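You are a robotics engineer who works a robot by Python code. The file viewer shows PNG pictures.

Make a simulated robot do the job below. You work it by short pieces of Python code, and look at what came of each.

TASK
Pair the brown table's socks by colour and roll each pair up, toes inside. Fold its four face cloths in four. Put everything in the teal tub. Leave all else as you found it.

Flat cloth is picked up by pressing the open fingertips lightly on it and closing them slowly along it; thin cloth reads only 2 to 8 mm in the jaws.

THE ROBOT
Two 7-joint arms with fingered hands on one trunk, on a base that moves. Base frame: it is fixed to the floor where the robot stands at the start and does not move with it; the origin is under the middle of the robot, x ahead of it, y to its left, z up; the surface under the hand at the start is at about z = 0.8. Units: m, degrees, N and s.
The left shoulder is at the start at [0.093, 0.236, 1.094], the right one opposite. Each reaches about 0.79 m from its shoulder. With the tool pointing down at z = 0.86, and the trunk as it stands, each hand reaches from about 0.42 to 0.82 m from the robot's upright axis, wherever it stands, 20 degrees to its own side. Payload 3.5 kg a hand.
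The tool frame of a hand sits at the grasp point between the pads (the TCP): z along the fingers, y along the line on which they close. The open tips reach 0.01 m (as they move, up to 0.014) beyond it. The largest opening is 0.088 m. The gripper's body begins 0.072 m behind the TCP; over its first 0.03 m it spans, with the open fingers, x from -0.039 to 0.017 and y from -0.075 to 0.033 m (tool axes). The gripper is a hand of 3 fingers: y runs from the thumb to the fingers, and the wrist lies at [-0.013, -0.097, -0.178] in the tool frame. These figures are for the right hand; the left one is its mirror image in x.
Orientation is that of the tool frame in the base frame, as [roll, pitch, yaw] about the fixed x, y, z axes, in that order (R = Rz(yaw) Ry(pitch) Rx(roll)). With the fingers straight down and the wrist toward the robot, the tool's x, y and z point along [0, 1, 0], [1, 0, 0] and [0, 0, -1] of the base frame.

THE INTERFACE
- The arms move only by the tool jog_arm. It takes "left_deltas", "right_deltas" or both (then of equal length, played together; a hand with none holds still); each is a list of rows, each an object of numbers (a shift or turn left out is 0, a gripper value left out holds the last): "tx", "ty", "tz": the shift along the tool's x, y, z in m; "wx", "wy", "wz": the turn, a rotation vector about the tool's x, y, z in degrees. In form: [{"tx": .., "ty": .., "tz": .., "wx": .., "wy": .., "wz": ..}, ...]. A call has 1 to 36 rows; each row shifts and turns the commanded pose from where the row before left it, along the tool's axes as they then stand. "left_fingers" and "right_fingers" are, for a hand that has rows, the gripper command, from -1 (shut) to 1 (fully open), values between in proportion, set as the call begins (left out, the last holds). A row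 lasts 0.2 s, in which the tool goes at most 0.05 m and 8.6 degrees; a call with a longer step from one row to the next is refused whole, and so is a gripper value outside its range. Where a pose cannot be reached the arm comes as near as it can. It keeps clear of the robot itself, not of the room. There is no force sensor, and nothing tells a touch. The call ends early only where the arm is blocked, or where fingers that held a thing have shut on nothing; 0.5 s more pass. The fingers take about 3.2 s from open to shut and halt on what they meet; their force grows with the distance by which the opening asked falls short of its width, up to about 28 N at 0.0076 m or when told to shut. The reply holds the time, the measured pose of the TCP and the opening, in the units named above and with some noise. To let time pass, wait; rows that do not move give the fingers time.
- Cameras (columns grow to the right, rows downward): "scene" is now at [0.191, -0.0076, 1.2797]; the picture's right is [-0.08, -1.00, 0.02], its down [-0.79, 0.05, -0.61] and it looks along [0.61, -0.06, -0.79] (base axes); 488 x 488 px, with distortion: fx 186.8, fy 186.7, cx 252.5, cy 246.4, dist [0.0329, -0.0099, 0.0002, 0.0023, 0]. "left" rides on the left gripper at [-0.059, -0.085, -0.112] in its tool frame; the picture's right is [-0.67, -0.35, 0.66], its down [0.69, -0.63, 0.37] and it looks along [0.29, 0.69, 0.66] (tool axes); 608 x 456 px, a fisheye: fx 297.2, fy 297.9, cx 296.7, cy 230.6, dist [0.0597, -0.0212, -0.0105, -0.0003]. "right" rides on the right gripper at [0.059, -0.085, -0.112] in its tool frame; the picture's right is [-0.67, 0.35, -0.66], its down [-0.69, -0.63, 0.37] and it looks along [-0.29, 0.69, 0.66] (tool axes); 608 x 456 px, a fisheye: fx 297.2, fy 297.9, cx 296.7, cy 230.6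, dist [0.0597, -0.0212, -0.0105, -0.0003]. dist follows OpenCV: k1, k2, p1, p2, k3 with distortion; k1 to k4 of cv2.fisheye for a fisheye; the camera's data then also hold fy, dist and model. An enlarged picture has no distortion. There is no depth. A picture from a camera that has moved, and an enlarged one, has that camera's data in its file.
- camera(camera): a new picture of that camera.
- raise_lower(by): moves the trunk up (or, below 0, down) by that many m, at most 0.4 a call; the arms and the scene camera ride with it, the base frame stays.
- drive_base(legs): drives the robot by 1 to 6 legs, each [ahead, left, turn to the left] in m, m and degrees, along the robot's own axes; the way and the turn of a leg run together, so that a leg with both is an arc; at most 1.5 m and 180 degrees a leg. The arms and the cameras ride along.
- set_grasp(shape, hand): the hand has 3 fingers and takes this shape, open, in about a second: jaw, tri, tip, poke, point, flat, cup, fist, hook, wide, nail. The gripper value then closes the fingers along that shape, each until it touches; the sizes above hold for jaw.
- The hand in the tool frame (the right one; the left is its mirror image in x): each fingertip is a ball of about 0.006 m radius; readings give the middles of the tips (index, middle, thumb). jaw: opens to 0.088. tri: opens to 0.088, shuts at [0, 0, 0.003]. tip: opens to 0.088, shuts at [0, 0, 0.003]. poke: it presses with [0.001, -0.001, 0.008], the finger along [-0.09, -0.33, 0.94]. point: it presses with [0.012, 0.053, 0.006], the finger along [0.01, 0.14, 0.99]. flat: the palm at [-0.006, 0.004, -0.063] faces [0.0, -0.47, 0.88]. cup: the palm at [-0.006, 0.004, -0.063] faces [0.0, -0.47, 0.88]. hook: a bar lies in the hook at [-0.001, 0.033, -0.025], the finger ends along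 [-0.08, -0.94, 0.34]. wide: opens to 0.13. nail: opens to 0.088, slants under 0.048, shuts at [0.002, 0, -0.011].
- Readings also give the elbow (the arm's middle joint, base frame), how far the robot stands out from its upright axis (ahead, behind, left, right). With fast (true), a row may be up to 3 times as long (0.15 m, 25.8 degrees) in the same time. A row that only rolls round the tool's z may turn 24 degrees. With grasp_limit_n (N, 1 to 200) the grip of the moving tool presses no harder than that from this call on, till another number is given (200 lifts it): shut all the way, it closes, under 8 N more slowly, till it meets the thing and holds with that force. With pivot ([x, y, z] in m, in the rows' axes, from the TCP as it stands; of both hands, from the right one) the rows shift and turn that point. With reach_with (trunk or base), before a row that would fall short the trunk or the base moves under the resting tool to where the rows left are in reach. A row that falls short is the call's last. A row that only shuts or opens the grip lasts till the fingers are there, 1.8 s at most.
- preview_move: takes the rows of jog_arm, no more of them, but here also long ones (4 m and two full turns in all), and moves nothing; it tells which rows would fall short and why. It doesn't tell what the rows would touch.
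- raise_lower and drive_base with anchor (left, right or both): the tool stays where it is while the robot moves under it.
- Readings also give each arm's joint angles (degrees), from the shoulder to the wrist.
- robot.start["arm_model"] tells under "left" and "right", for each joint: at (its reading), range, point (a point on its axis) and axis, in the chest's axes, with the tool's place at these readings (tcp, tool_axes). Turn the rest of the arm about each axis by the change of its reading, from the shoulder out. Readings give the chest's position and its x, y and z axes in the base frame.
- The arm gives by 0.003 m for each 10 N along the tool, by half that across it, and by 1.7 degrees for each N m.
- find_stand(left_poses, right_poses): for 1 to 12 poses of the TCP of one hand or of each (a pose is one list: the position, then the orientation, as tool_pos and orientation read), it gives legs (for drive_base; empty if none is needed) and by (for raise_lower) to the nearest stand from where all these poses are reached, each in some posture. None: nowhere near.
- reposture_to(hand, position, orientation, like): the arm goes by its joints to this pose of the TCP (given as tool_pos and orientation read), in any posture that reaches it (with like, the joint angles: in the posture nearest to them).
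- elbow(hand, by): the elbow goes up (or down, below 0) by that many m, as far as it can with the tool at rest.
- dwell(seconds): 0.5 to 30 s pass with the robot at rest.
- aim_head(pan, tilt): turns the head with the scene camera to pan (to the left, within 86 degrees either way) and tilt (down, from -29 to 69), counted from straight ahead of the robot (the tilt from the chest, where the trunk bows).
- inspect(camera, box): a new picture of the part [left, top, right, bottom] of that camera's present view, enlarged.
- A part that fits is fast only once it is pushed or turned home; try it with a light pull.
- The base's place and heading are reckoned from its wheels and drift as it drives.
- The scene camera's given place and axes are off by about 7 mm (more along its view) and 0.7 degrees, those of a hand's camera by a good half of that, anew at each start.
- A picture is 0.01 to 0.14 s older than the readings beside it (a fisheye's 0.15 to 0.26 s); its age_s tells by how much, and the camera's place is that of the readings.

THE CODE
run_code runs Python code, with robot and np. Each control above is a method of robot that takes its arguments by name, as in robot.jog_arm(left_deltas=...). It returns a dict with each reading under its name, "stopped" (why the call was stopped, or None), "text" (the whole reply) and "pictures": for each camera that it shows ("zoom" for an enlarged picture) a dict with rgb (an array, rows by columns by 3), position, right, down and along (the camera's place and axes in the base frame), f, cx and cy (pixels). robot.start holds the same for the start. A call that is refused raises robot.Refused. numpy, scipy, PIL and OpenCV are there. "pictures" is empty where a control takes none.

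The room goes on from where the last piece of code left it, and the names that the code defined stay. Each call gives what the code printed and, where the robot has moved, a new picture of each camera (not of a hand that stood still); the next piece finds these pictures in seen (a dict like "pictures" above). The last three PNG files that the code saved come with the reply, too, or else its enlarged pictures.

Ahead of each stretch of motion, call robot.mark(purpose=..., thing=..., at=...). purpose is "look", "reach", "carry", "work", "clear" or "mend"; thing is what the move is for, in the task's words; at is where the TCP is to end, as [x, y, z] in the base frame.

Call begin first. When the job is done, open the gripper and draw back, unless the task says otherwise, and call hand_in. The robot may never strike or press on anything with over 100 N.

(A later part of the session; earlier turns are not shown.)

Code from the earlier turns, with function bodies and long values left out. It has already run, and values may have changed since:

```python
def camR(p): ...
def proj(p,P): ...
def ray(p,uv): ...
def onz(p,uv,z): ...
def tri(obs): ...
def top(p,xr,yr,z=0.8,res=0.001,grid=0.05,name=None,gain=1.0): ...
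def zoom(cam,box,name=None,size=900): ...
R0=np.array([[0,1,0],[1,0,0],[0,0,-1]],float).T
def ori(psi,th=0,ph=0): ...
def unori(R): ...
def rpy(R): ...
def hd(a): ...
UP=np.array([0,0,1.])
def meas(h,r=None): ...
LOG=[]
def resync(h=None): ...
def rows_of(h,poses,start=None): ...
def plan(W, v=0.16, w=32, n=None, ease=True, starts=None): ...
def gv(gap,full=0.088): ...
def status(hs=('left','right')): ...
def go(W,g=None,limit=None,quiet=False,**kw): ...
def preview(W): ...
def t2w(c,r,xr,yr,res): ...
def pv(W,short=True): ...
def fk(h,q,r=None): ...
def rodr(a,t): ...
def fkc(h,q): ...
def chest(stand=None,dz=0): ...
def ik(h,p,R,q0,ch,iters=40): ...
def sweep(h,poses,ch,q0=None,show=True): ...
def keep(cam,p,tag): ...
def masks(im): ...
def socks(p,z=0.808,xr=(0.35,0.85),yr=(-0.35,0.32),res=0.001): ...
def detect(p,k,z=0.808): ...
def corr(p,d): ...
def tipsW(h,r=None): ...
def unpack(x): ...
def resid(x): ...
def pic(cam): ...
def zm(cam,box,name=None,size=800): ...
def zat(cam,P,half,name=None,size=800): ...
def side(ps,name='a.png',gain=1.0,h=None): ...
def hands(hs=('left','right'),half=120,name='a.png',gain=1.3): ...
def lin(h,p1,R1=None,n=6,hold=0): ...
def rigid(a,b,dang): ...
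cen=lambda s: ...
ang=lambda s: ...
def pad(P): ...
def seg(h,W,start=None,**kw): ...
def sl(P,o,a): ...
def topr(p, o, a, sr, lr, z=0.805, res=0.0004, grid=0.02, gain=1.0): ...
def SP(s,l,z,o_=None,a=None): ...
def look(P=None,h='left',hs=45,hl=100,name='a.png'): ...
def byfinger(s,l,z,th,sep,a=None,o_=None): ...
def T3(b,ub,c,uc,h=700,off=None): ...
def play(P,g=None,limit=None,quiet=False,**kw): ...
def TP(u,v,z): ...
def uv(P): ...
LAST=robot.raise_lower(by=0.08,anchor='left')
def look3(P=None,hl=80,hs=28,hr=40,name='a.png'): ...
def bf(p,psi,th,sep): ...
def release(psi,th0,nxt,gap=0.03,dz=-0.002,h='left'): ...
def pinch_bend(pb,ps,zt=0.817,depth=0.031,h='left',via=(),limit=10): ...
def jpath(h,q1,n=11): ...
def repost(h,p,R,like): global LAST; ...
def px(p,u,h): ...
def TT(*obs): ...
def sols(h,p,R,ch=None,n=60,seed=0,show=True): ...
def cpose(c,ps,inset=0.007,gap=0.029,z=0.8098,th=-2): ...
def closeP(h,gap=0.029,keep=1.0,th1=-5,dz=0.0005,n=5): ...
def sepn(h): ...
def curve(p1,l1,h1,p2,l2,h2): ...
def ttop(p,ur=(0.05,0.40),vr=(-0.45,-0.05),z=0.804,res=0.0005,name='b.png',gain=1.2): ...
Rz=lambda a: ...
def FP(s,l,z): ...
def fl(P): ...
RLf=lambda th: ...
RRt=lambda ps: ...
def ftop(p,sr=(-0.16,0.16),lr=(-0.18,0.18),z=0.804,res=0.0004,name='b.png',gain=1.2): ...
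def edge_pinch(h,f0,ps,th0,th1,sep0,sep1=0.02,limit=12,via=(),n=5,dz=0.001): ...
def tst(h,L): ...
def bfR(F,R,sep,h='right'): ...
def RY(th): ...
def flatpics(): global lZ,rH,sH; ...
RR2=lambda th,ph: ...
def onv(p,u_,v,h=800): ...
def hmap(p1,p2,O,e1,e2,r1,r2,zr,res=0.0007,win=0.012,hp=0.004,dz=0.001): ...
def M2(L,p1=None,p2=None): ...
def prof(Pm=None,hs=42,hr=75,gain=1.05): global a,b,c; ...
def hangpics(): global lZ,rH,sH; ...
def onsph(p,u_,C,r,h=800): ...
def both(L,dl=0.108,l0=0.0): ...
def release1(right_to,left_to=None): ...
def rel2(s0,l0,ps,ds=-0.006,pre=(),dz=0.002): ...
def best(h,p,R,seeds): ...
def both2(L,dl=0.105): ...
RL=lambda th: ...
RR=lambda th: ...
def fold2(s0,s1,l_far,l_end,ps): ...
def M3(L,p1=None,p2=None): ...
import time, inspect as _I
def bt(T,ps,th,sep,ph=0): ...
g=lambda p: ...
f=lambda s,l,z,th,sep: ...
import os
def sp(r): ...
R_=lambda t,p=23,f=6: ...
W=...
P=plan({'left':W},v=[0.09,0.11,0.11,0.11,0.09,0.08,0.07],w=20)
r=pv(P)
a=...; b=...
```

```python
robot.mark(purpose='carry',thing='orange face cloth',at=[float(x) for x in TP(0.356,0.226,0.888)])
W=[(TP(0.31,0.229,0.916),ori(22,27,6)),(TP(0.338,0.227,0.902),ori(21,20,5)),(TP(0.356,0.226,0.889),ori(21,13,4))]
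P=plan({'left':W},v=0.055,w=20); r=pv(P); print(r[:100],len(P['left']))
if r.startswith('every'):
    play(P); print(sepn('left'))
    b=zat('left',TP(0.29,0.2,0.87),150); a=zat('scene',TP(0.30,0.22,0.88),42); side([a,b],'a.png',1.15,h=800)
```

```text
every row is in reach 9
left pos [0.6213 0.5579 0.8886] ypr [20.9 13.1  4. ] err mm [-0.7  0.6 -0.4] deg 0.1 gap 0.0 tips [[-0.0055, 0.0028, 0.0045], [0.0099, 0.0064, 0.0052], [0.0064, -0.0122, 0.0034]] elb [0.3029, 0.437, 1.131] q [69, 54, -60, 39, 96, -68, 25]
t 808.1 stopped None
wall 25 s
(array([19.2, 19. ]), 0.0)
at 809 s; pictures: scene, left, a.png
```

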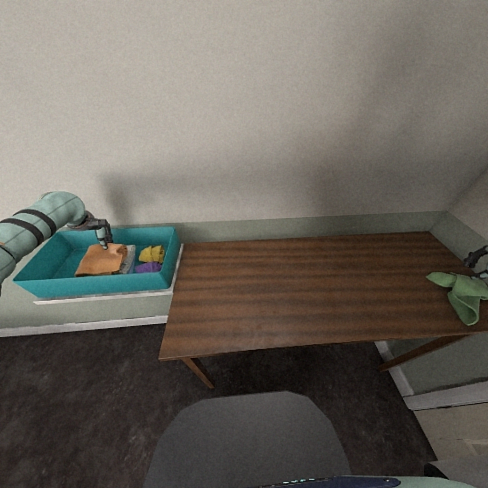

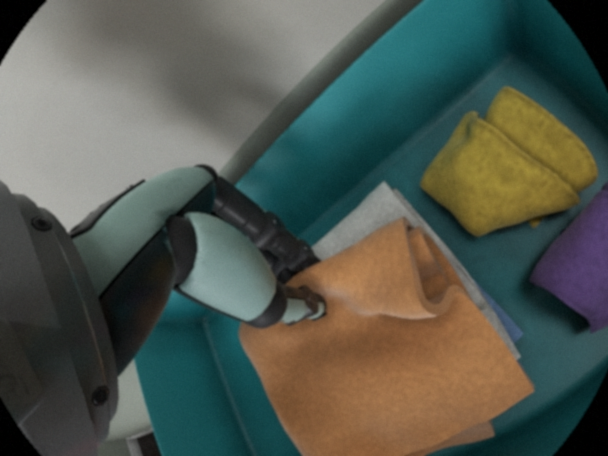

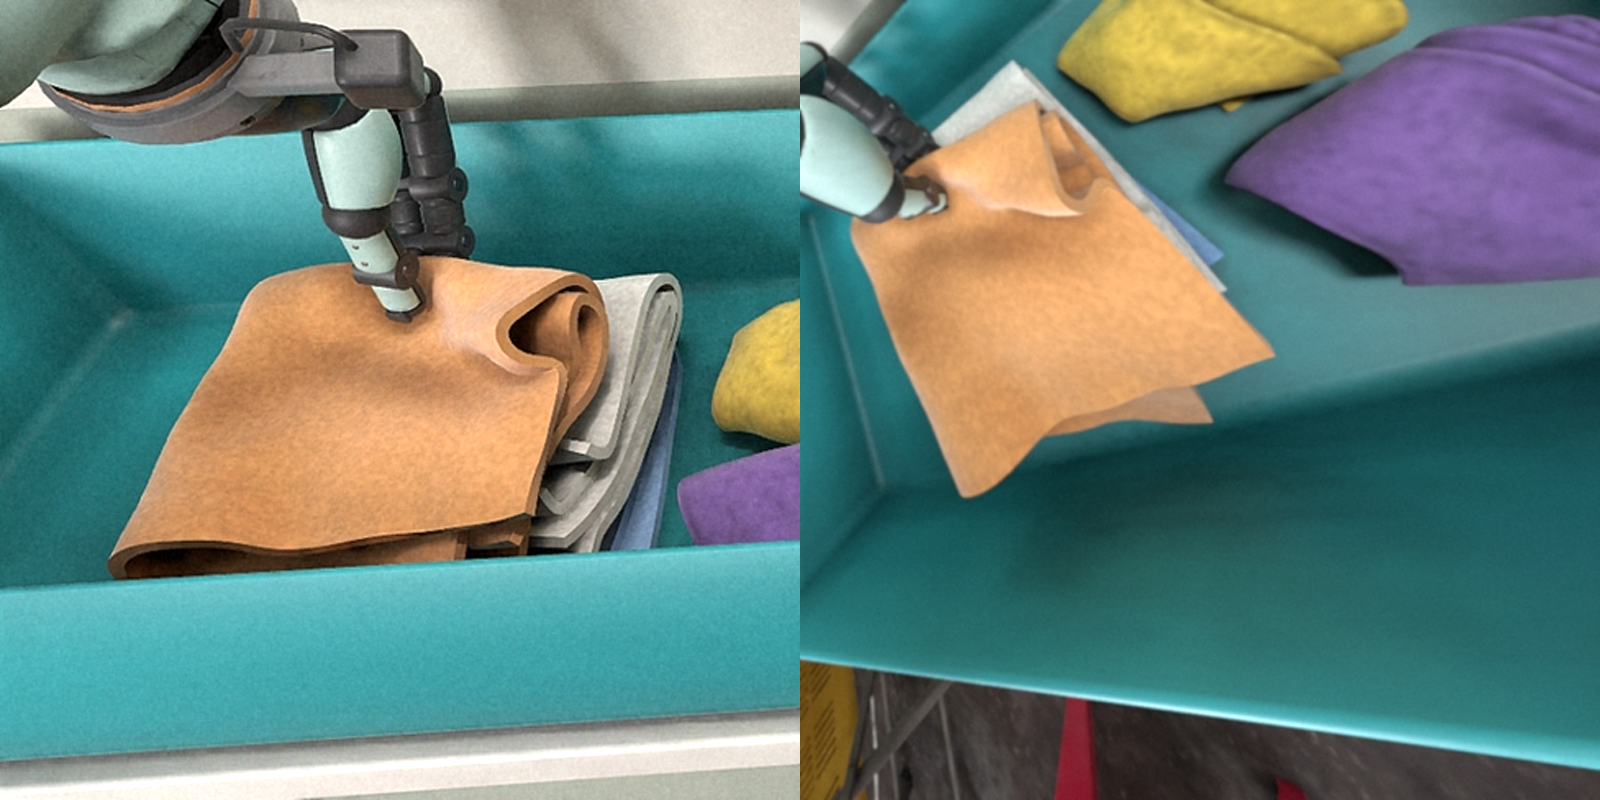

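```python
robot.mark(purpose='clear',thing='orange face cloth',at=[float(x) for x in TP(0.33,0.21,0.98)])
play({'left':lin('left',TP(0.361,0.226,0.889),ori(22,6,2),n=6,hold=1)},g={'left':gv(0.046)})
print(uv(tipsW('left')),tipsW('left')[:,2])
b=zat('left',TP(0.31,0.2,0.87),130); a=zat('scene',TP(0.31,0.21,0.87),32); side([a,b],'a.png',1.15,h=800)
```

```text
left pos [0.6258 0.5584 0.8883] ypr [22.   6.1  2.1] err mm [-1.1 -0.  -0.7] deg 0.1 gap 0.0462 tips [[-0.0047, 0.0294, 0.0032], [0.0085, 0.0288, 0.0031], [0.0003, -0.0298, 0.0023]] elb [0.277, 0.457, 1.129] q [65, 59, -60, 49, 90, -59, 31]
t 810.0 stopped None
wall 17 s
[[0.389 0.226]
 [0.387 0.239]
 [0.33  0.222]] [0.88182596 0.88247274 0.88919009]
at 810 s; pictures: scene, left, a.png
```

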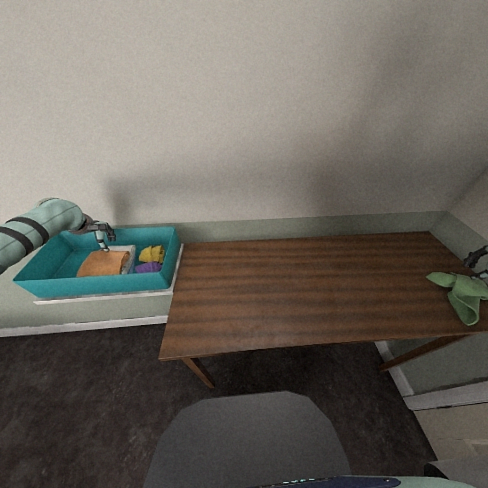

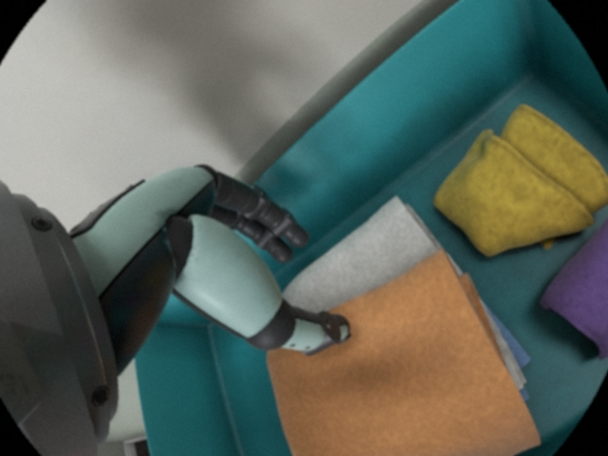

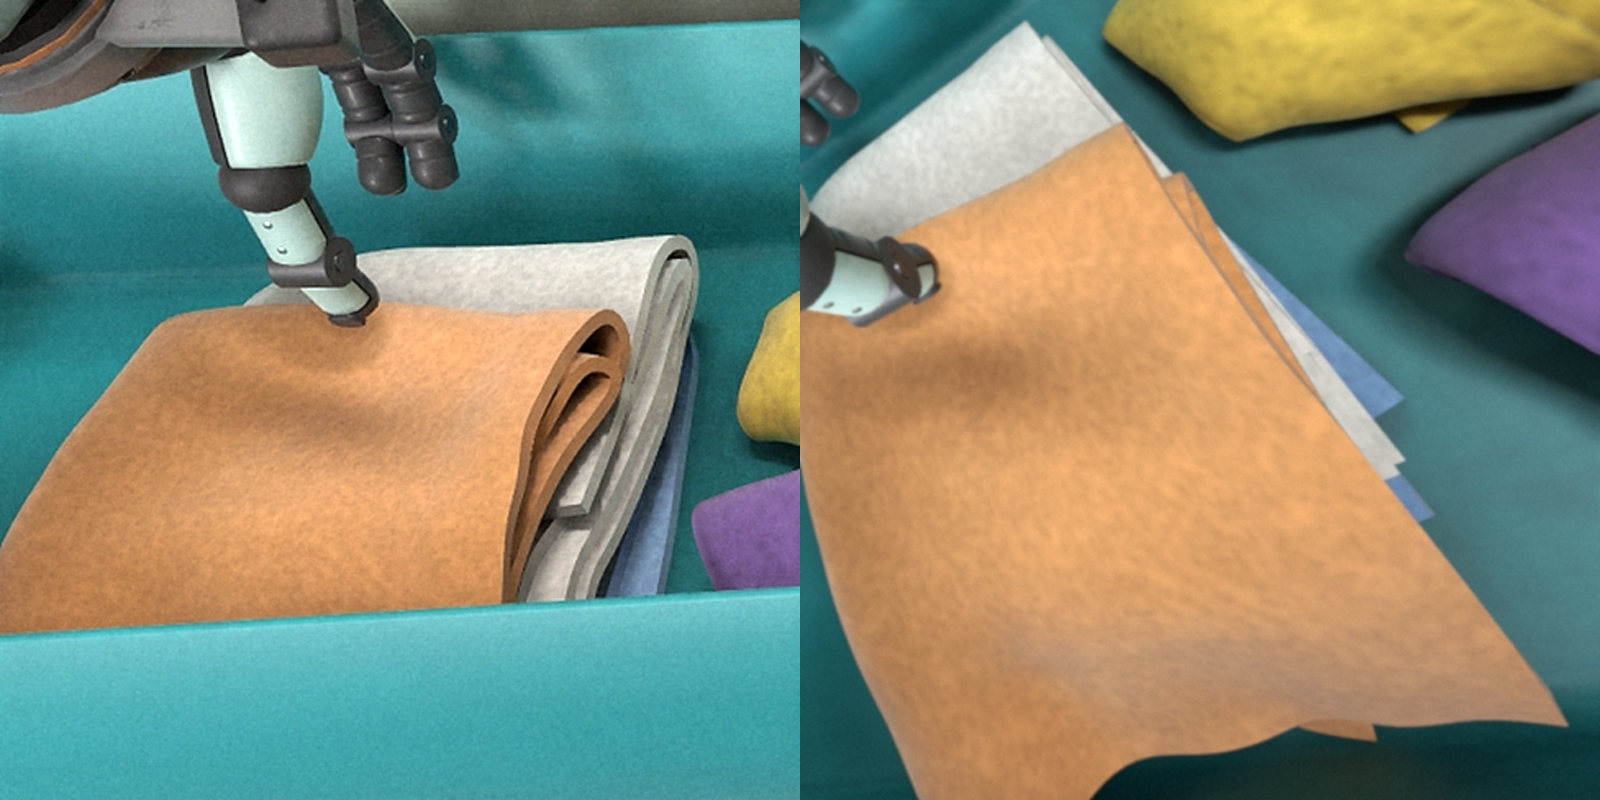

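```python
W=[(TP(0.356,0.224,0.925),ori(22,5,1)),(TP(0.285,0.13,0.985),ori(22,2,-14))]
P=plan({'left':W},v=[0.09,0.14],w=28); r=pv(P); print(r[:100])
if r.startswith('every'):
    play(P,g={'left':gv(0.04)})
    b=zat('left',TP(0.27,0.22,0.85),130); a=zat('scene',TP(0.29,0.22,0.87),36); side([a,b],'a.png',1.25,h=800)
```

```text
every row is in reach
left pos [0.5733 0.4477 0.9844] ypr [ 22.3   2.1 -14.2] err mm [-1.2 -0.1 -0.6] deg 0.4 gap 0.0397 tips [[-0.0049, 0.026, 0.0029], [0.0094, 0.0257, 0.0024], [0.0002, -0.0265, 0.0025]] elb [0.183, 0.506, 1.19] q [61, 82, -57, 95, 92, -56, 62]
t 812.2 stopped None
wall 4 s
at 812 s; pictures: scene, left, a.png
```

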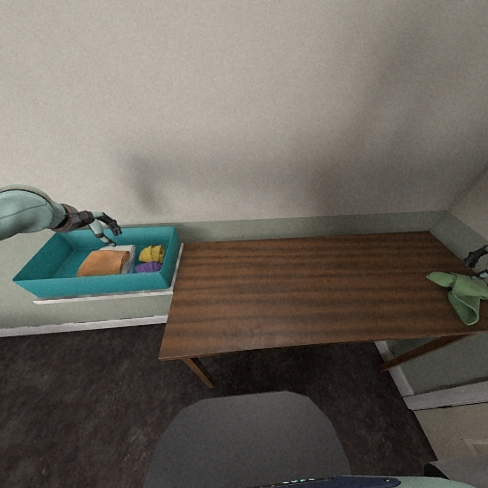

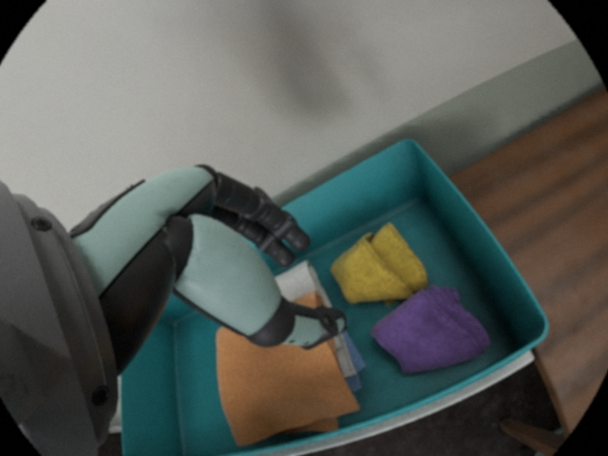

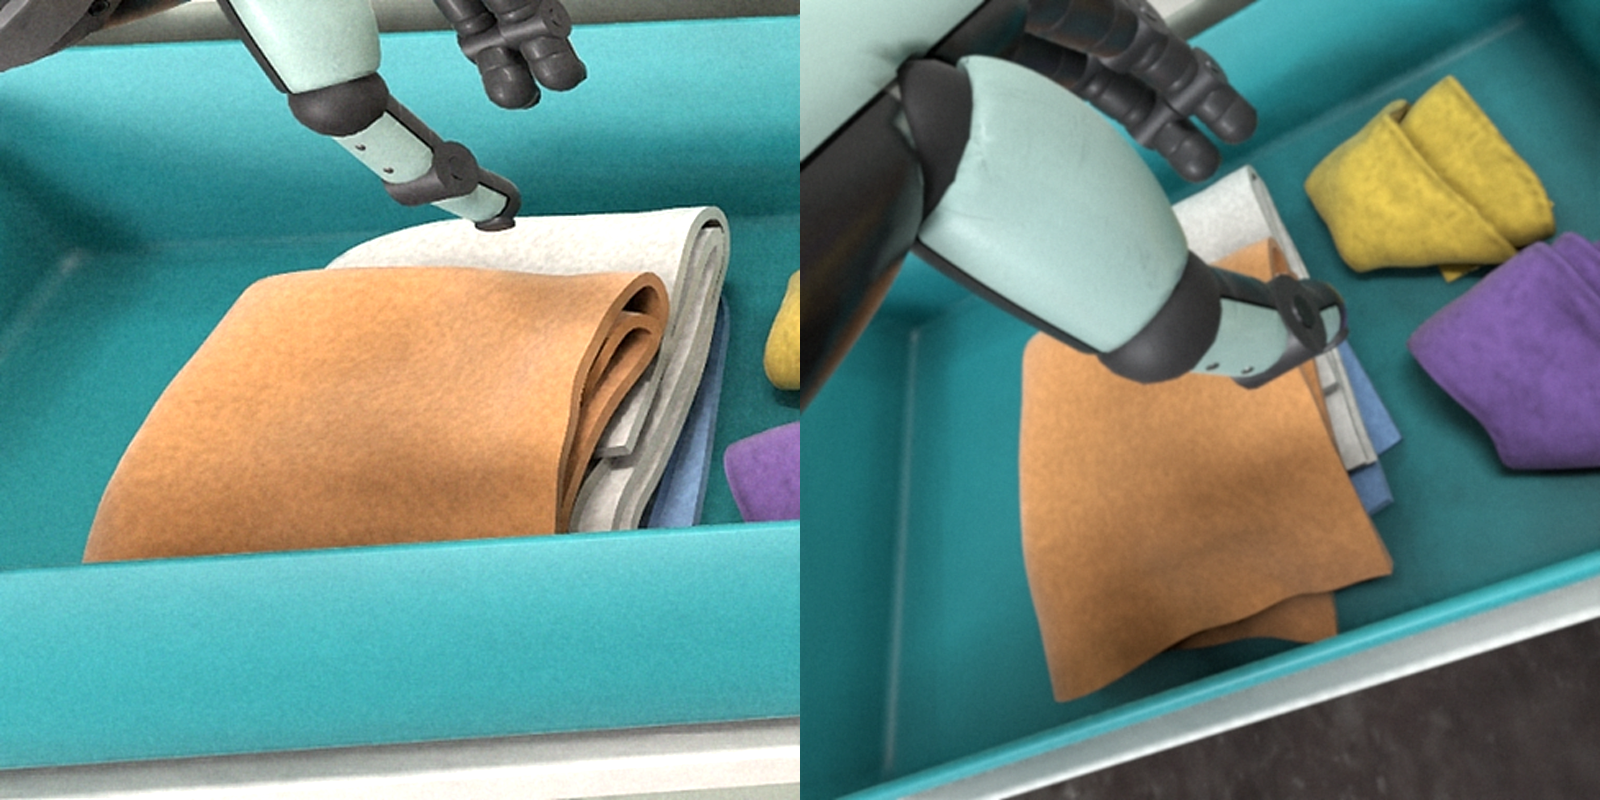

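```python
M2([('spine side',(652,272),(470,238)),('centre',(255,282),(232,338)),('white top corner',(628,453),(535,388))])
for nm,u in [('c1',(592,572)),('c2',(537,634)),('tube end',(262,700))]:
    print(nm,[(z,uv(onz(b,px(b,[u],800),z)).tolist()[0]) for z in (0.815,0.83,0.845,0.86)])
b2=zat('left',TP(0.245,0.18,0.84),50); side([g(b2)],'a.png',1.0,h=800)
print(sorted(os.listdir('pics'))[-8:])
```

```text
spine side [[0.336 0.161]] 0.875 0.0003
centre [[0.339 0.277]] 0.879 0.0033
white top corner [[0.284 0.162]] 0.848 0.0005
c1 [(0.815, [0.229, 0.173]), (0.83, [0.227, 0.169]), (0.845, [0.226, 0.165]), (0.86, [0.225, 0.161])]
c2 [(0.815, [0.217, 0.199]), (0.83, [0.216, 0.194]), (0.845, [0.216, 0.188]), (0.86, [0.215, 0.183])]
tube end [(0.815, [0.224, 0.318]), (0.83, [0.223, 0.307]), (0.845, [0.222, 0.295]), (0.86, [0.221, 0.284])]
['996_zoom.json', '996_zoom.png', '998_left.json', '998_left.png', '998_right.json', '998_right.png', '998_scene.json', '998_scene.png']
at 812 s; pictures: a.png
```

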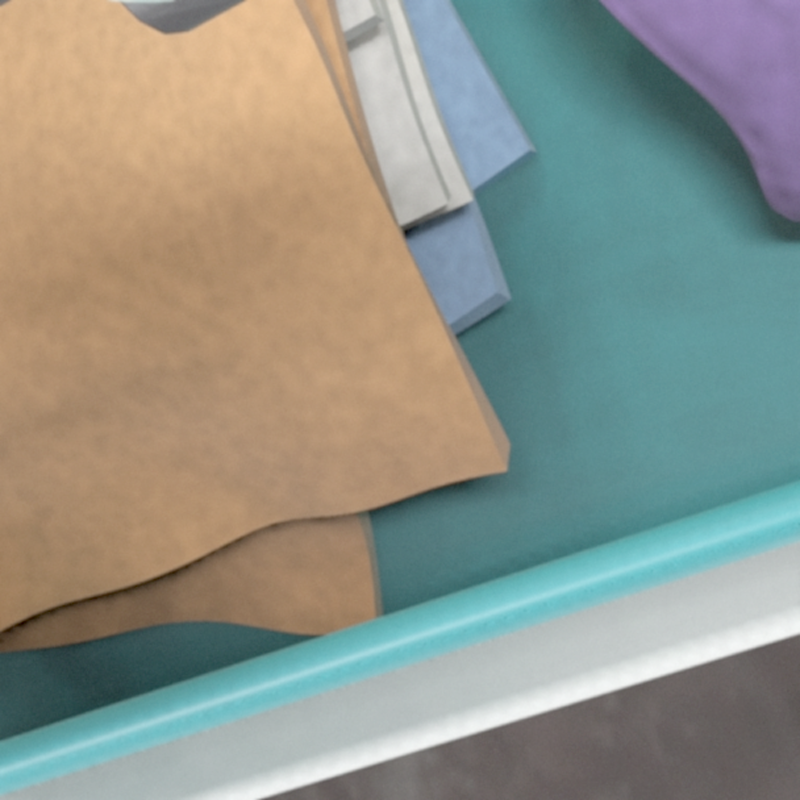

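```python
Pg=np.array([0.65,-0.63,0.81])
a=zat('scene',Pg,45); b=zat('right',Pg,170); side([a,b],'a.png',1.3,h=800); side([pic('right')],'b.png',1.2)
print(meas('right')[0],unori(meas('right')[1]),LAST['right_joint angles'],LAST['robot x, y, heading'],LAST['trunk travel left (down, up)'],LAST['stands out'])
```

```text
[ 0.6292 -0.5594  0.9604] [-9.99107524 -5.09999221 -0.10039747] [22.9, 116.7, -56.1, 96.1, 93.6, -14.5, 37.9] [0.0955, -0.0297, 12.8] [-0.254, 0.201] [0.62, 0.26, 0.57, 0.67]
at 812 s; pictures: a.png, b.png
```

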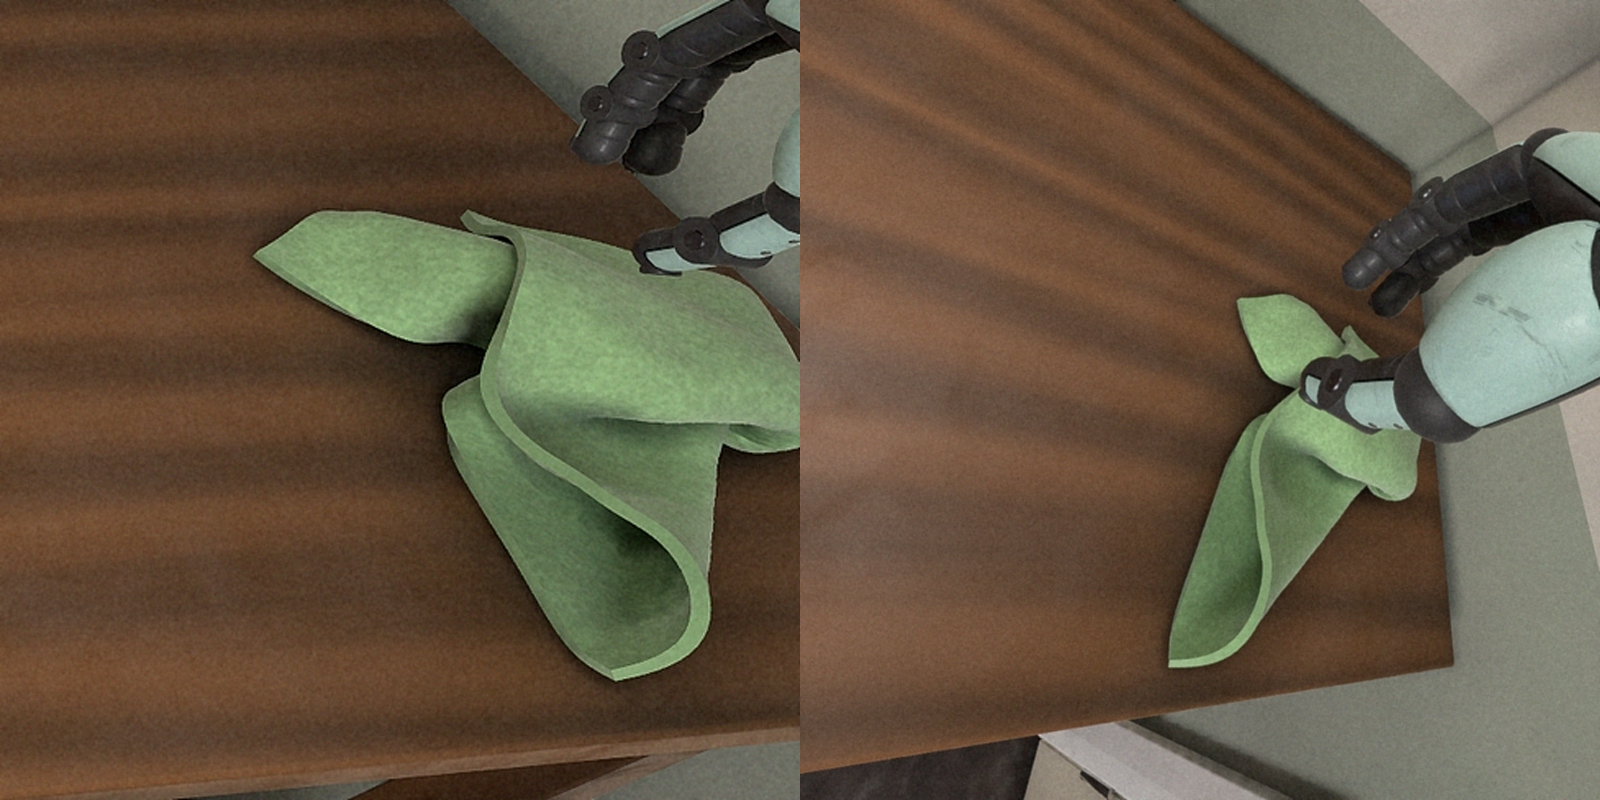

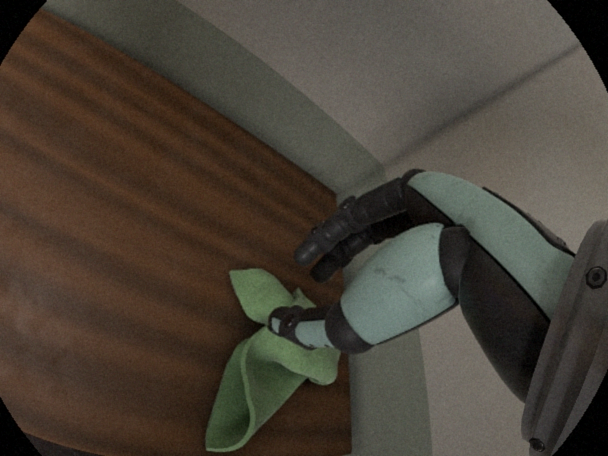

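```python
Pg=np.array([0.585,-0.625,0.815])
a=zat('scene',Pg,24); b=zat('right',Pg,75); side([a,b],'a.png',1.35,h=800)
```

```text
at 812 s; pictures: a.png
```

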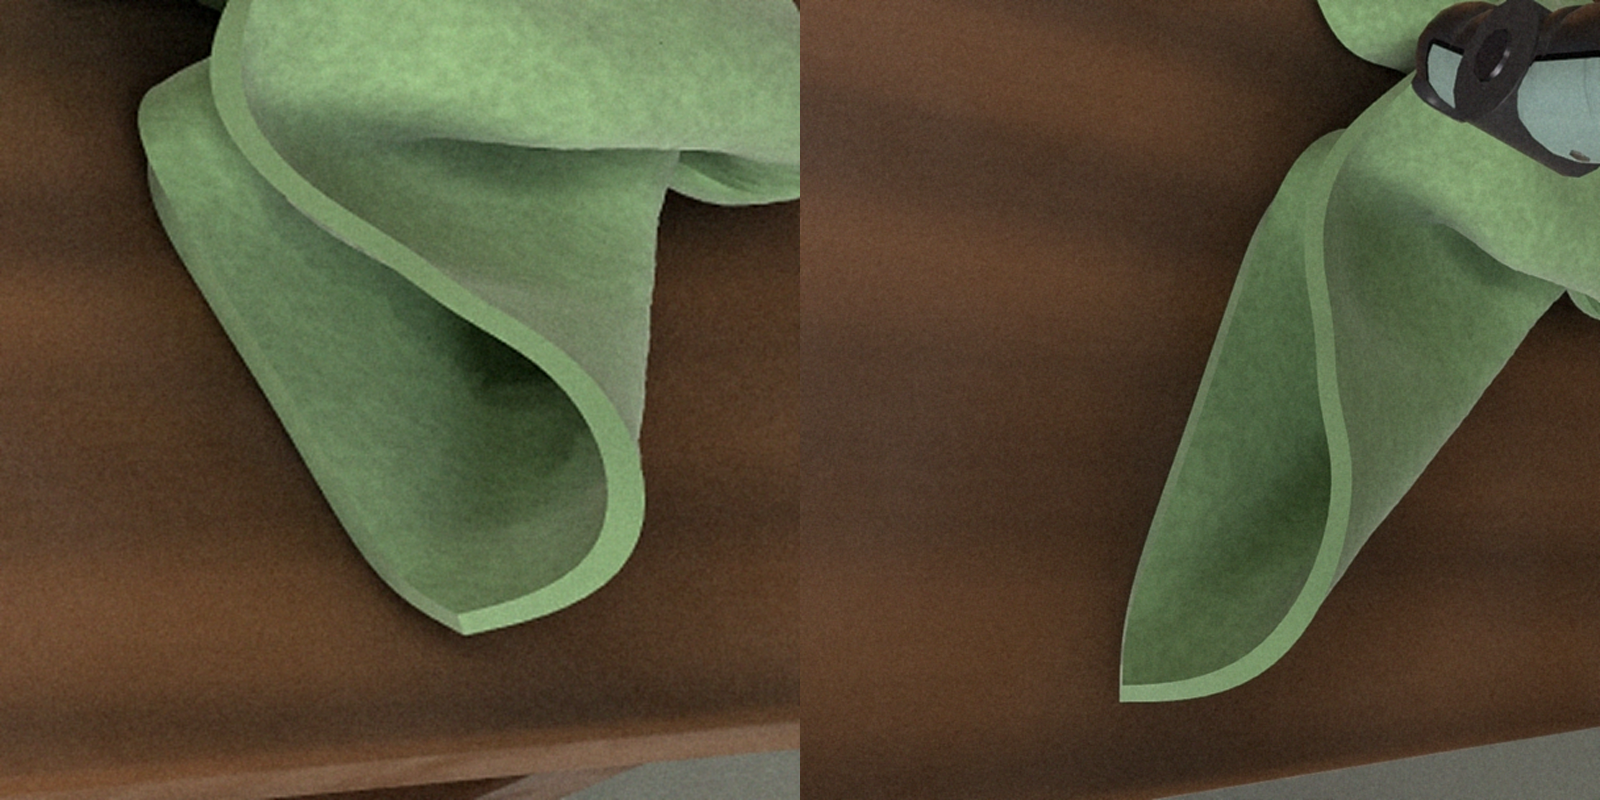

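```python
X,e=TT((a,(461,614),800),(b,(323,684),800)); print('C',X.round(4),e)
e1=curve(a,[(510,607),(560,585),(605,553),(625,500),(618,440),(585,385),(530,342),(440,290),(330,220),(250,145),(228,60)],800,b,[(322,692),(400,690),(455,670),(500,622),(532,555),(543,490),(533,420),(524,330),(513,240),(525,175),(560,120),(610,80)],800); print(e1.round(3))
e2=curve(a,[(420,590),(370,550),(320,480),(260,380),(200,280),(160,200)],800,b,[(323,684),(328,610),(350,530),(385,440),(420,340),(450,245),(490,175)],800); print(e2.round(3))
print(onz(b,px(b,[(400,792),(780,728)],800),0.8).round(3))
```

```text
C [ 0.5459 -0.6157  0.8091] 0.0006497372773592837
[[ 0.545 -0.617  0.816  0.   ]
 [ 0.583 -0.691  0.76   0.   ]
 [ 0.548 -0.621  0.833  0.   ]
 [ 0.548 -0.611  0.851  0.   ]
 [ 0.574 -0.643  0.828  0.   ]
 [ 0.582 -0.639  0.832  0.   ]
 [ 0.59  -0.634  0.832  0.   ]
 [ 0.603 -0.632  0.826  0.   ]
 [ 0.621 -0.627  0.818  0.   ]
 [ 0.637 -0.623  0.817  0.   ]
 [ 0.651 -0.621  0.825  0.   ]]
[[ 0.553 -0.616  0.803  0.   ]
 [ 0.563 -0.618  0.798  0.   ]
 [ 0.578 -0.619  0.795  0.   ]
 [ 0.598 -0.62   0.794  0.   ]
 [ 0.619 -0.62   0.795  0.   ]
 [ 0.637 -0.622  0.795  0.   ]]
[[ 0.533 -0.645  0.8  ]
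 [ 0.557 -0.75   0.8  ]]
at 812 s; pictures: none, as the robot has not moved
```

```python
Pg=np.array([0.725,-0.645,0.82])
a=zat('scene',Pg,22); b=zat('right',Pg,55); side([a,b],'a.png',1.4,h=800)
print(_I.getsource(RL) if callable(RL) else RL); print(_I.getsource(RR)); print(unori(RY@R0))
print(chest())
```

```text
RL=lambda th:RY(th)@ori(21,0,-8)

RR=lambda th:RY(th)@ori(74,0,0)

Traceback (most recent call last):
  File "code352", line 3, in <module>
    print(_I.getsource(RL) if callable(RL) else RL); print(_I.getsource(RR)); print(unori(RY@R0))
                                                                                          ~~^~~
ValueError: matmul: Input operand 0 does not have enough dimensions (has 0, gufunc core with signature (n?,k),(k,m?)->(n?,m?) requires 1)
at 812 s; pictures: a.png
```

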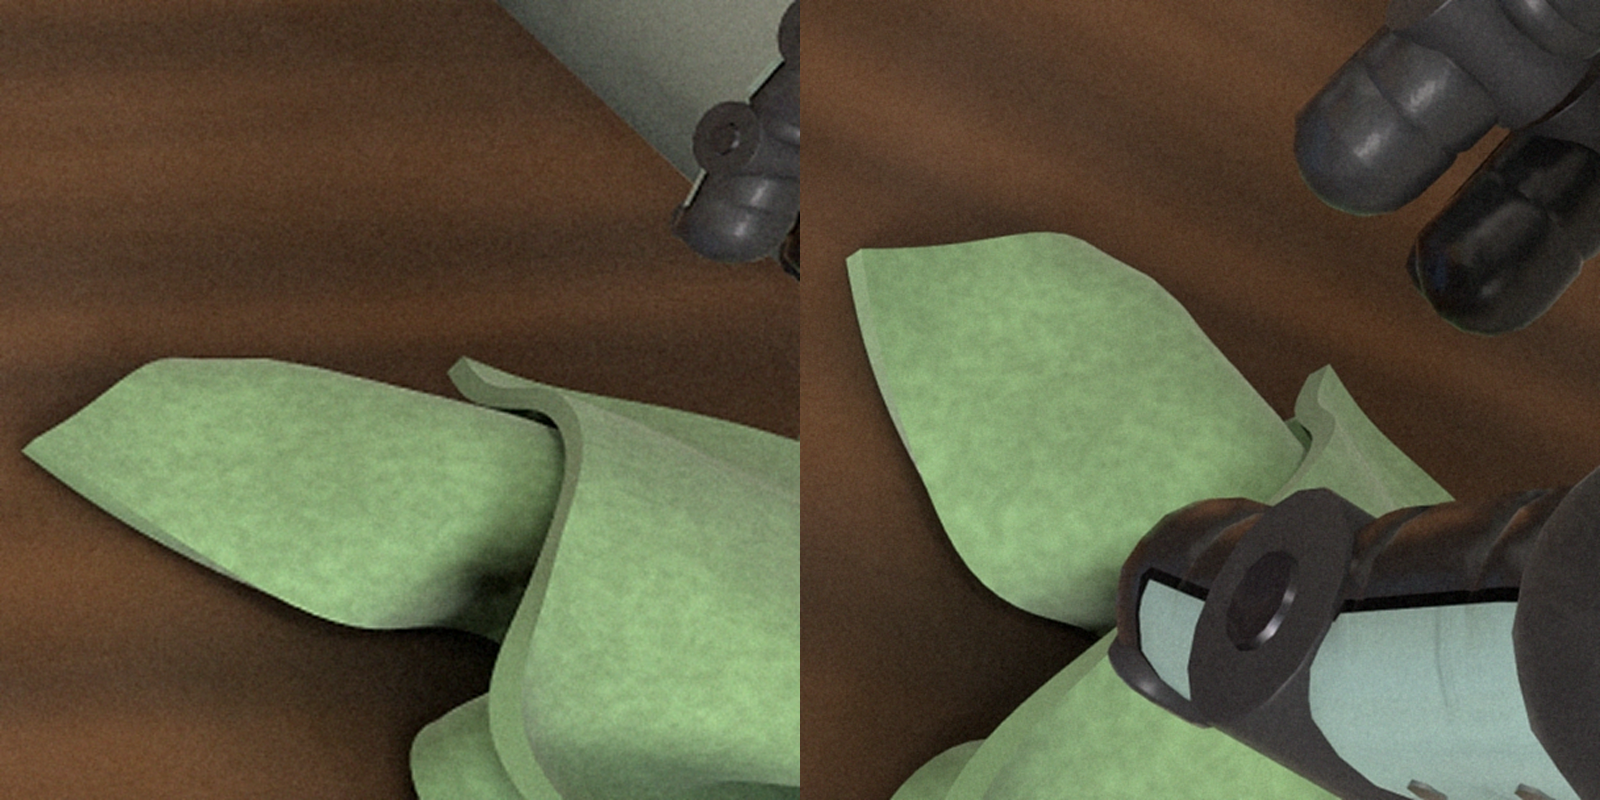

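```python
for nm,u1,u2 in [('A',(24,449),(58,250)),('B',(464,357),(529,365)),('Bbend',(572,405),(533,425)),('A far bulge',(165,358),(250,233))]:
    X,e=TT((a,u1,800),(b,u2,800)); print(nm,X.round(4),round(e,4))
for i,r in enumerate(LOG):
    if 120<=i<=217 and (i==0 or np.abs(np.array(r['right_tool_pos'])-np.array(LOG[i-1]['right_tool_pos'])).max()>0.003):
        p,R=meas('right',r); pl,Rl=meas('left',r); t=np.array(r['right_fingertips'])
        if i>=176: print(i,round(r['clock']),'R',uv(p),p[2].round(3),unori(R).round(0),(np.linalg.norm(t[:2]-t[2],axis=1)*1000).round(0),' L',uv(pl),pl[2].round(3),unori(Rl).round(0))
```

```text
A [ 0.7245 -0.5887  0.7951] 0.002
B [ 0.7508 -0.6766  0.8079] 0.0015
Bbend [ 0.7168 -0.6575  0.8364] 0.0024
A far bulge [ 0.7382 -0.6122  0.8107] 0.0009
178 572 R [[ 0.208 -0.226]] 1.073 [ 2.  4. 78.] [31. 31.]  L [[ 0.243 -0.18 ]] 1.129 [ 5. 12.  0.]
180 580 R [[ 0.259 -0.27 ]] 1.18 [ 36. -10.   8.] [13. 13.]  L [[ 0.213 -0.049]] 1.06 [ 22.   0. -66.]
181 590 R [[ 0.269 -0.28 ]] 1.18 [ 85. -10. -46.] [12. 13.]  L [[ 0.213 -0.05 ]] 1.06 [ 22.   0. -66.]
182 595 R [[ 0.224 -0.29 ]] 1.18 [155. -10. -46.] [11. 12.]  L [[ 0.213 -0.05 ]] 1.06 [ 22.   0. -66.]
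185 609 R [[ 0.177 -0.379]] 1.07 [36.  0.  5.] [11. 12.]  L [[ 0.108 -0.174]] 1.07 [ 16.  -0. -14.]
186 616 R [[ 0.336 -0.324]] 0.905 [36.  5.  5.] [11. 12.]  L [[ 0.265 -0.119]] 0.905 [ 16.   5. -15.]
187 620 R [[ 0.165 -0.374]] 0.824 [ 36. -23.   3.] [11. 12.]  L [[ 0.103 -0.166]] 0.824 [ 15. -22.  -8.]
188 626 R [[ 0.191 -0.899]] 0.93 [ 3. -4. -0.] [43. 43.]  L [[ 0.198 -0.331]] 0.901 [-55.   2.  -0.]
200 661 R [[ 0.224 -0.93 ]] 0.814 [-11.  -2.  -7.] [38. 39.]  L [[0.31 0.19]] 1.0 [26.  3. -0.]
201 663 R [[ 0.233 -0.934]] 0.813 [-11.  -3.  -7.] [15. 16.]  L [[0.309 0.191]] 0.999 [26.  3. -0.]
202 665 R [[ 0.242 -0.931]] 0.882 [ -9. -12.  -6.] [14. 13.]  L [[0.31 0.19]] 1.0 [26.  3. -0.]
203 672 R [[ 0.261 -0.27 ]] 1.174 [ 40. -10.   0.] [14.  8.]  L [[ 0.215 -0.039]] 1.06 [ 22.   0. -50.]
204 684 R [[ 0.281 -0.305]] 1.174 [-44.  -8.   5.] [13.  8.]  L [[ 0.215 -0.038]] 1.06 [ 22.   0. -50.]
208 702 R [[ 0.186 -0.371]] 1.069 [70.  0.  0.] [13.  8.]  L [[ 0.118 -0.174]] 1.07 [18. -0. -8.]
209 708 R [[ 0.308 -0.342]] 0.971 [70.  3.  3.] [13.  8.]  L [[ 0.24  -0.144]] 0.972 [18.  4. -9.]
210 713 R [[ 0.231 -0.38 ]] 0.841 [74.  0.  0.] [13.  8.]  L [[ 0.146 -0.189]] 0.832 [ 20. -21.  -1.]
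211 715 R [[ 0.236 -0.375]] 0.822 [80. 12.  0.] [12.  8.]  L [[ 0.145 -0.188]] 0.824 [ 20. -22.  -1.]
212 721 R [[ 0.111 -0.865]] 0.96 [-10.  -5.   0.] [38. 39.]  L [[ 0.252 -0.331]] 0.9 [-50.   2.  -0.]
at 812 s; pictures: none, as the robot has not moved
```

```python
C=np.array([0.5462,-0.615,0.809]); psg=-38
Tg=C+0.008*hd(-45); Tg[2]=0.8088
WR=[(np.array([0.575,-0.575,0.90]),ori(-26,-10)),bt(Tg-0.016*hd(psg)+0.006*hd(psg+90)+UP*0.022,psg,-14,0.026)]
WL=[(TP(0.25,0.045,1.035),ori(22,0,-32)),(TP(0.215,-0.04,1.06),ori(22,0,-50))]
sweep('right',WR+[bt(Tg,psg,-14,0.026),bt(Tg,psg,-3,0.04)],chest())
P=plan({'right':WR,'left':WL},v=[0.13,0.10],w=28); r=pv(P); print(r[:400])
print(LAST['right_elbow'])
```

```text
r [ 0.575 -0.575  0.9  ] [-26. -10.   0.] err 0.000 [39, 115, -84, 107, 16, -28, 130] elb [ 0.27 -0.53  1.28] wr [ 0.46 -0.53  1.06]
r [ 0.552 -0.613  0.837] [-38. -14.   0.] err 0.000 [11, 105, -63, 101, 10, -43, 151] elb [ 0.28 -0.54  1.23] wr [ 0.44 -0.54  0.99]
r [ 0.561 -0.628  0.815] [-38. -14.   0.] err 0.000 [-19, 92, -23, 92, 16, -40, 129] elb [ 0.25 -0.55  1.17] wr [ 0.45 -0.55  0.96]
r [ 0.567 -0.633  0.813] [-38.  -3.   0.] err 0.000 [-7, 95, -34, 86, 45, -30, 101] elb [ 0.27 -0.55  1.18] wr [ 0.48 -0.58  0.99]
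every row is in reach
[0.278, -0.522, 1.292]
at 812 s; pictures: scene
```

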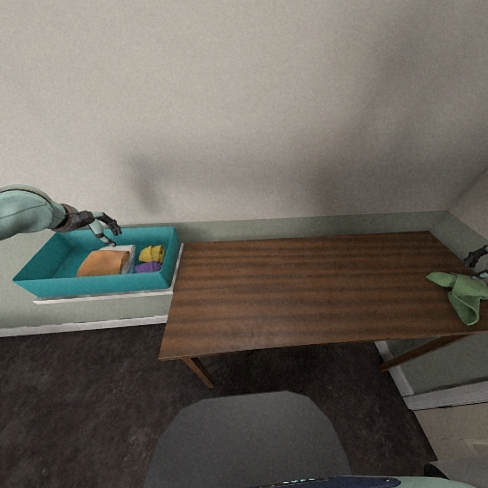

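```python
o=sols('right',*bt(Tg,psg,-8,0.034),n=40)
print(); o=sols('right',TP(0.26,-0.27,1.175),ori(20,-10),n=30)
for i in (200,202,203,204,208): print(i,np.round(LOG[i]['right_joint angles']))
```

```text
[12, 20, 62, 90, 32, -78, 14] [ 0.27 -0.37  0.9 ]
[0, 30, 46, 90, 38, -73, 31] [ 0.22 -0.42  0.92]
[-8, 39, 35, 89, 42, -67, 43] [ 0.19 -0.47  0.96]
[-15, 50, 25, 89, 43, -60, 56] [ 0.18 -0.5   1.  ]
[-21, 65, 12, 89, 43, -50, 73] [ 0.19 -0.54  1.06]
[-22, 83, -6, 88, 38, -40, 96] [ 0.22 -0.56  1.14]
[-18, 91, -20, 89, 32, -35, 110] [ 0.25 -0.55  1.17]
[-7, 97, -37, 89, 27, -32, 122] [ 0.27 -0.55  1.19]
[2, 99, -49, 90, 23, -31, 128] [ 0.28 -0.54  1.2 ]
[20, 101, -71, 91, 18, -30, 137] [ 0.3  -0.54  1.21]

[74, -14, 8, 99, 45, -151, 66] [ 0.42 -0.07  1.07]
[89, 38, -44, 100, 90, -120, 100] [ 0.51 -0.26  1.2 ]
[99, 45, -59, 100, 93, -105, 100] [ 0.5  -0.28  1.26]
[140, 47, -116, 100, -110, 56, -115] [ 0.42 -0.26  1.42]
200 [ 39.  64. -34.  32.  87. -39.   2.]
202 [ 33.  74. -31.  50.  83. -33.  12.]
203 [ 90.  47. -48. 101.  93. -94.  72.]
204 [ 126.   33.  -97.   76.  129. -127.  164.]
208 [ 75.  69. -52. 114. 113. -74.  25.]
at 812 s; pictures: none, as the robot has not moved
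```

```python
q1,e,_=ik('right',*WR[0],[-10,62,12,100,43,-55,65],chest()); print(q1.round(0),e); jpath('right',q1,6)
```

```text
[-24.  60.  28. 105.  55. -64.  58.] 3.1171253076038795e-15
0.0 [ 0.626 -0.561  0.963] [-10.  -5.  -0.] elb [ 0.28 -0.52  1.29]
0.2 [ 0.639 -0.485  0.915] [-1. -1.  2.] elb [ 0.29 -0.53  1.24]
0.4 [ 0.643 -0.44   0.891] [ 2. -1.  4.] elb [ 0.29 -0.54  1.18]
0.6 [ 0.641 -0.438  0.885] [-1. -4.  5.] elb [ 0.27 -0.55  1.13]
0.8 [ 0.625 -0.485  0.89 ] [-11.  -7.   3.] elb [ 0.23 -0.54  1.09]
1.0 [ 0.575 -0.575  0.9  ] [-26. -10.  -0.] elb [ 0.17 -0.53  1.05]
at 812 s; pictures: none, as the robot has not moved
```

```python
full=WR+[bt(Tg,psg,-14,0.026),bt(Tg,psg,-3,0.04),bt(Tg,psg,-3,0.018),(np.array([0.565,-0.62,0.89]),ori(-32,-10)),(np.array([0.60,-0.47,1.05]),ori(-10,-10)),(TP(0.26,-0.27,1.175),ori(25,-10))]
print(pv({'right':full}))
P=plan({'right':full},v=0.2,w=40); print(len(P['right']),pv({'right':P['right'][:36]}))
```

```text
every row is in reach
29 every row is in reach
at 812 s; pictures: scene
```

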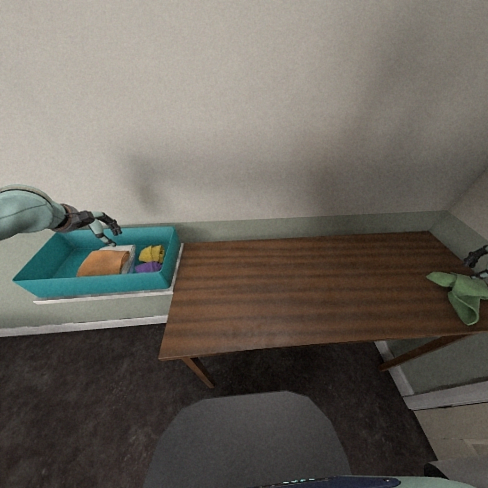

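```python
P=plan({'right':WR,'left':WL},v=[0.13,0.10],w=28)
robot.mark(purpose='reach',thing='green face cloth',at=[float(x) for x in bt(Tg,psg,-14,0.026)[0]])
play(P,g={'right':gv(0.013),'left':gv(0.036)})
a=zat('scene',C+np.array([0.02,-0.015,0.01]),22); b=zat('right',C+np.array([0.015,-0.01,0.005]),85); side([a,b],'a.png',1.4,h=800)
print(tipsW('right').round(4))
```

```text
right pos [ 0.5508 -0.6133  0.8374] ypr [-37.8 -14.1  -0.3] err mm [-1.5  0.1  0.5] deg 0.3 gap 0.0116 tips [[0.0054, 0.0132, 0.0041], [-0.0078, 0.0117, 0.0041], [0.0, -0.0132, 0.0021]] elb [0.292, -0.535, 1.238] q [32, 107, -87, 103, 7, -43, 156]
left pos [0.5438 0.2668 1.0608] ypr [ 21.9   0.  -50.1] err mm [-0.7  0.4  0.8] deg 0.1 gap 0.0362 tips [[-0.0051, 0.0237, 0.0034], [0.0089, 0.0228, 0.0023], [-0.0004, -0.025, 0.0014]] elb [0.153, 0.513, 1.194] q [54, 87, -49, 123, 74, -33, 100]
t 814.5 stopped None
wall 3 s
[[ 0.565  -0.6175  0.8366]
 [ 0.5557 -0.627   0.8363]
 [ 0.5411 -0.6058  0.8321]]
at 815 s; pictures: scene, right, left, a.png
```

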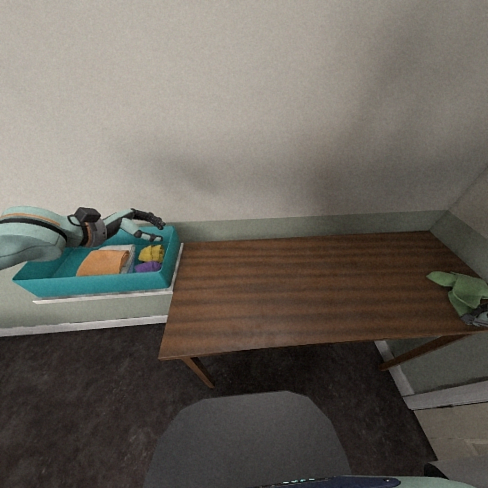

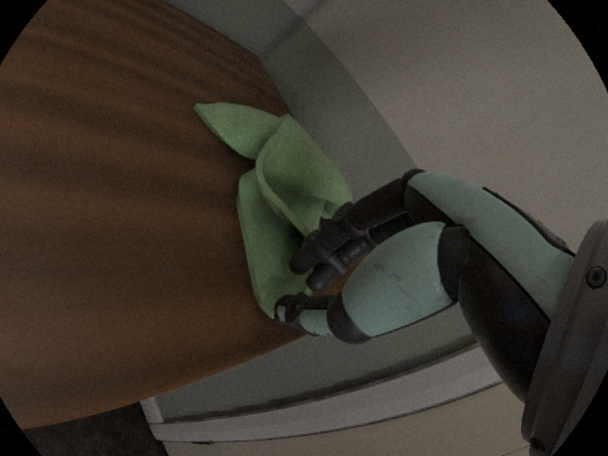

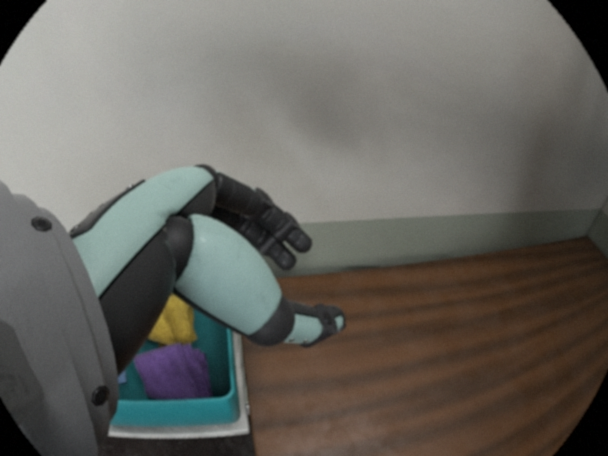

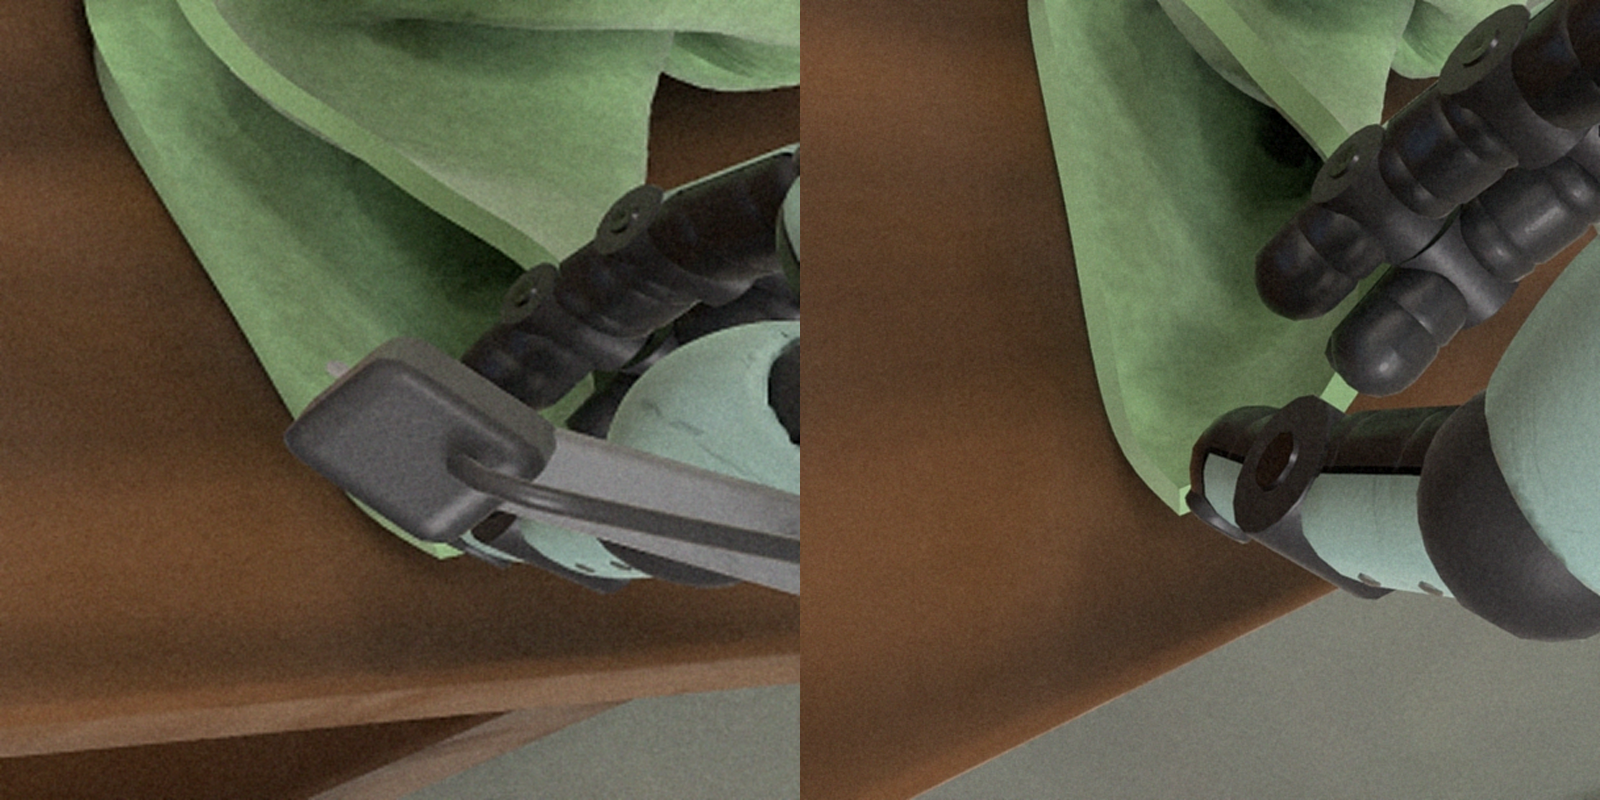

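```python
X,e=TT((a,(443,548),800),(b,(380,488),800)); print(X.round(4),e, onz(b,px(b,[(380,488),(320,420),(290,320),(265,180)],800),0.806).round(4))
Tg=np.r_[(X+0.0085*hd(-45))[:2],0.8088]+np.array([0.001,0,0]); print(Tg)
W=[bt(Tg-0.004*hd(psg)+0.003*hd(psg+90)+UP*0.008,psg,-14,0.026),bt(Tg,psg,-13,0.026)]
P1=plan({'right':W},v=0.045)
P2=[bt(Tg,psg,t,s) for t,s in [(-13,0.027),(-12,0.031),(-10,0.036),(-7,0.04),(-4,0.04),(-3,0.04)]]
print(pv({'right':P1['right']+P2}))
```

```text
[ 0.5505 -0.6277  0.7991] 0.001345514984065439 [[ 0.5483 -0.622   0.806 ]
 [ 0.5574 -0.6136  0.806 ]
 [ 0.5716 -0.6119  0.806 ]
 [ 0.5939 -0.6127  0.806 ]]
[ 0.55747622 -0.63371977  0.8088    ]
every row is in reach
at 815 s; pictures: scene
```

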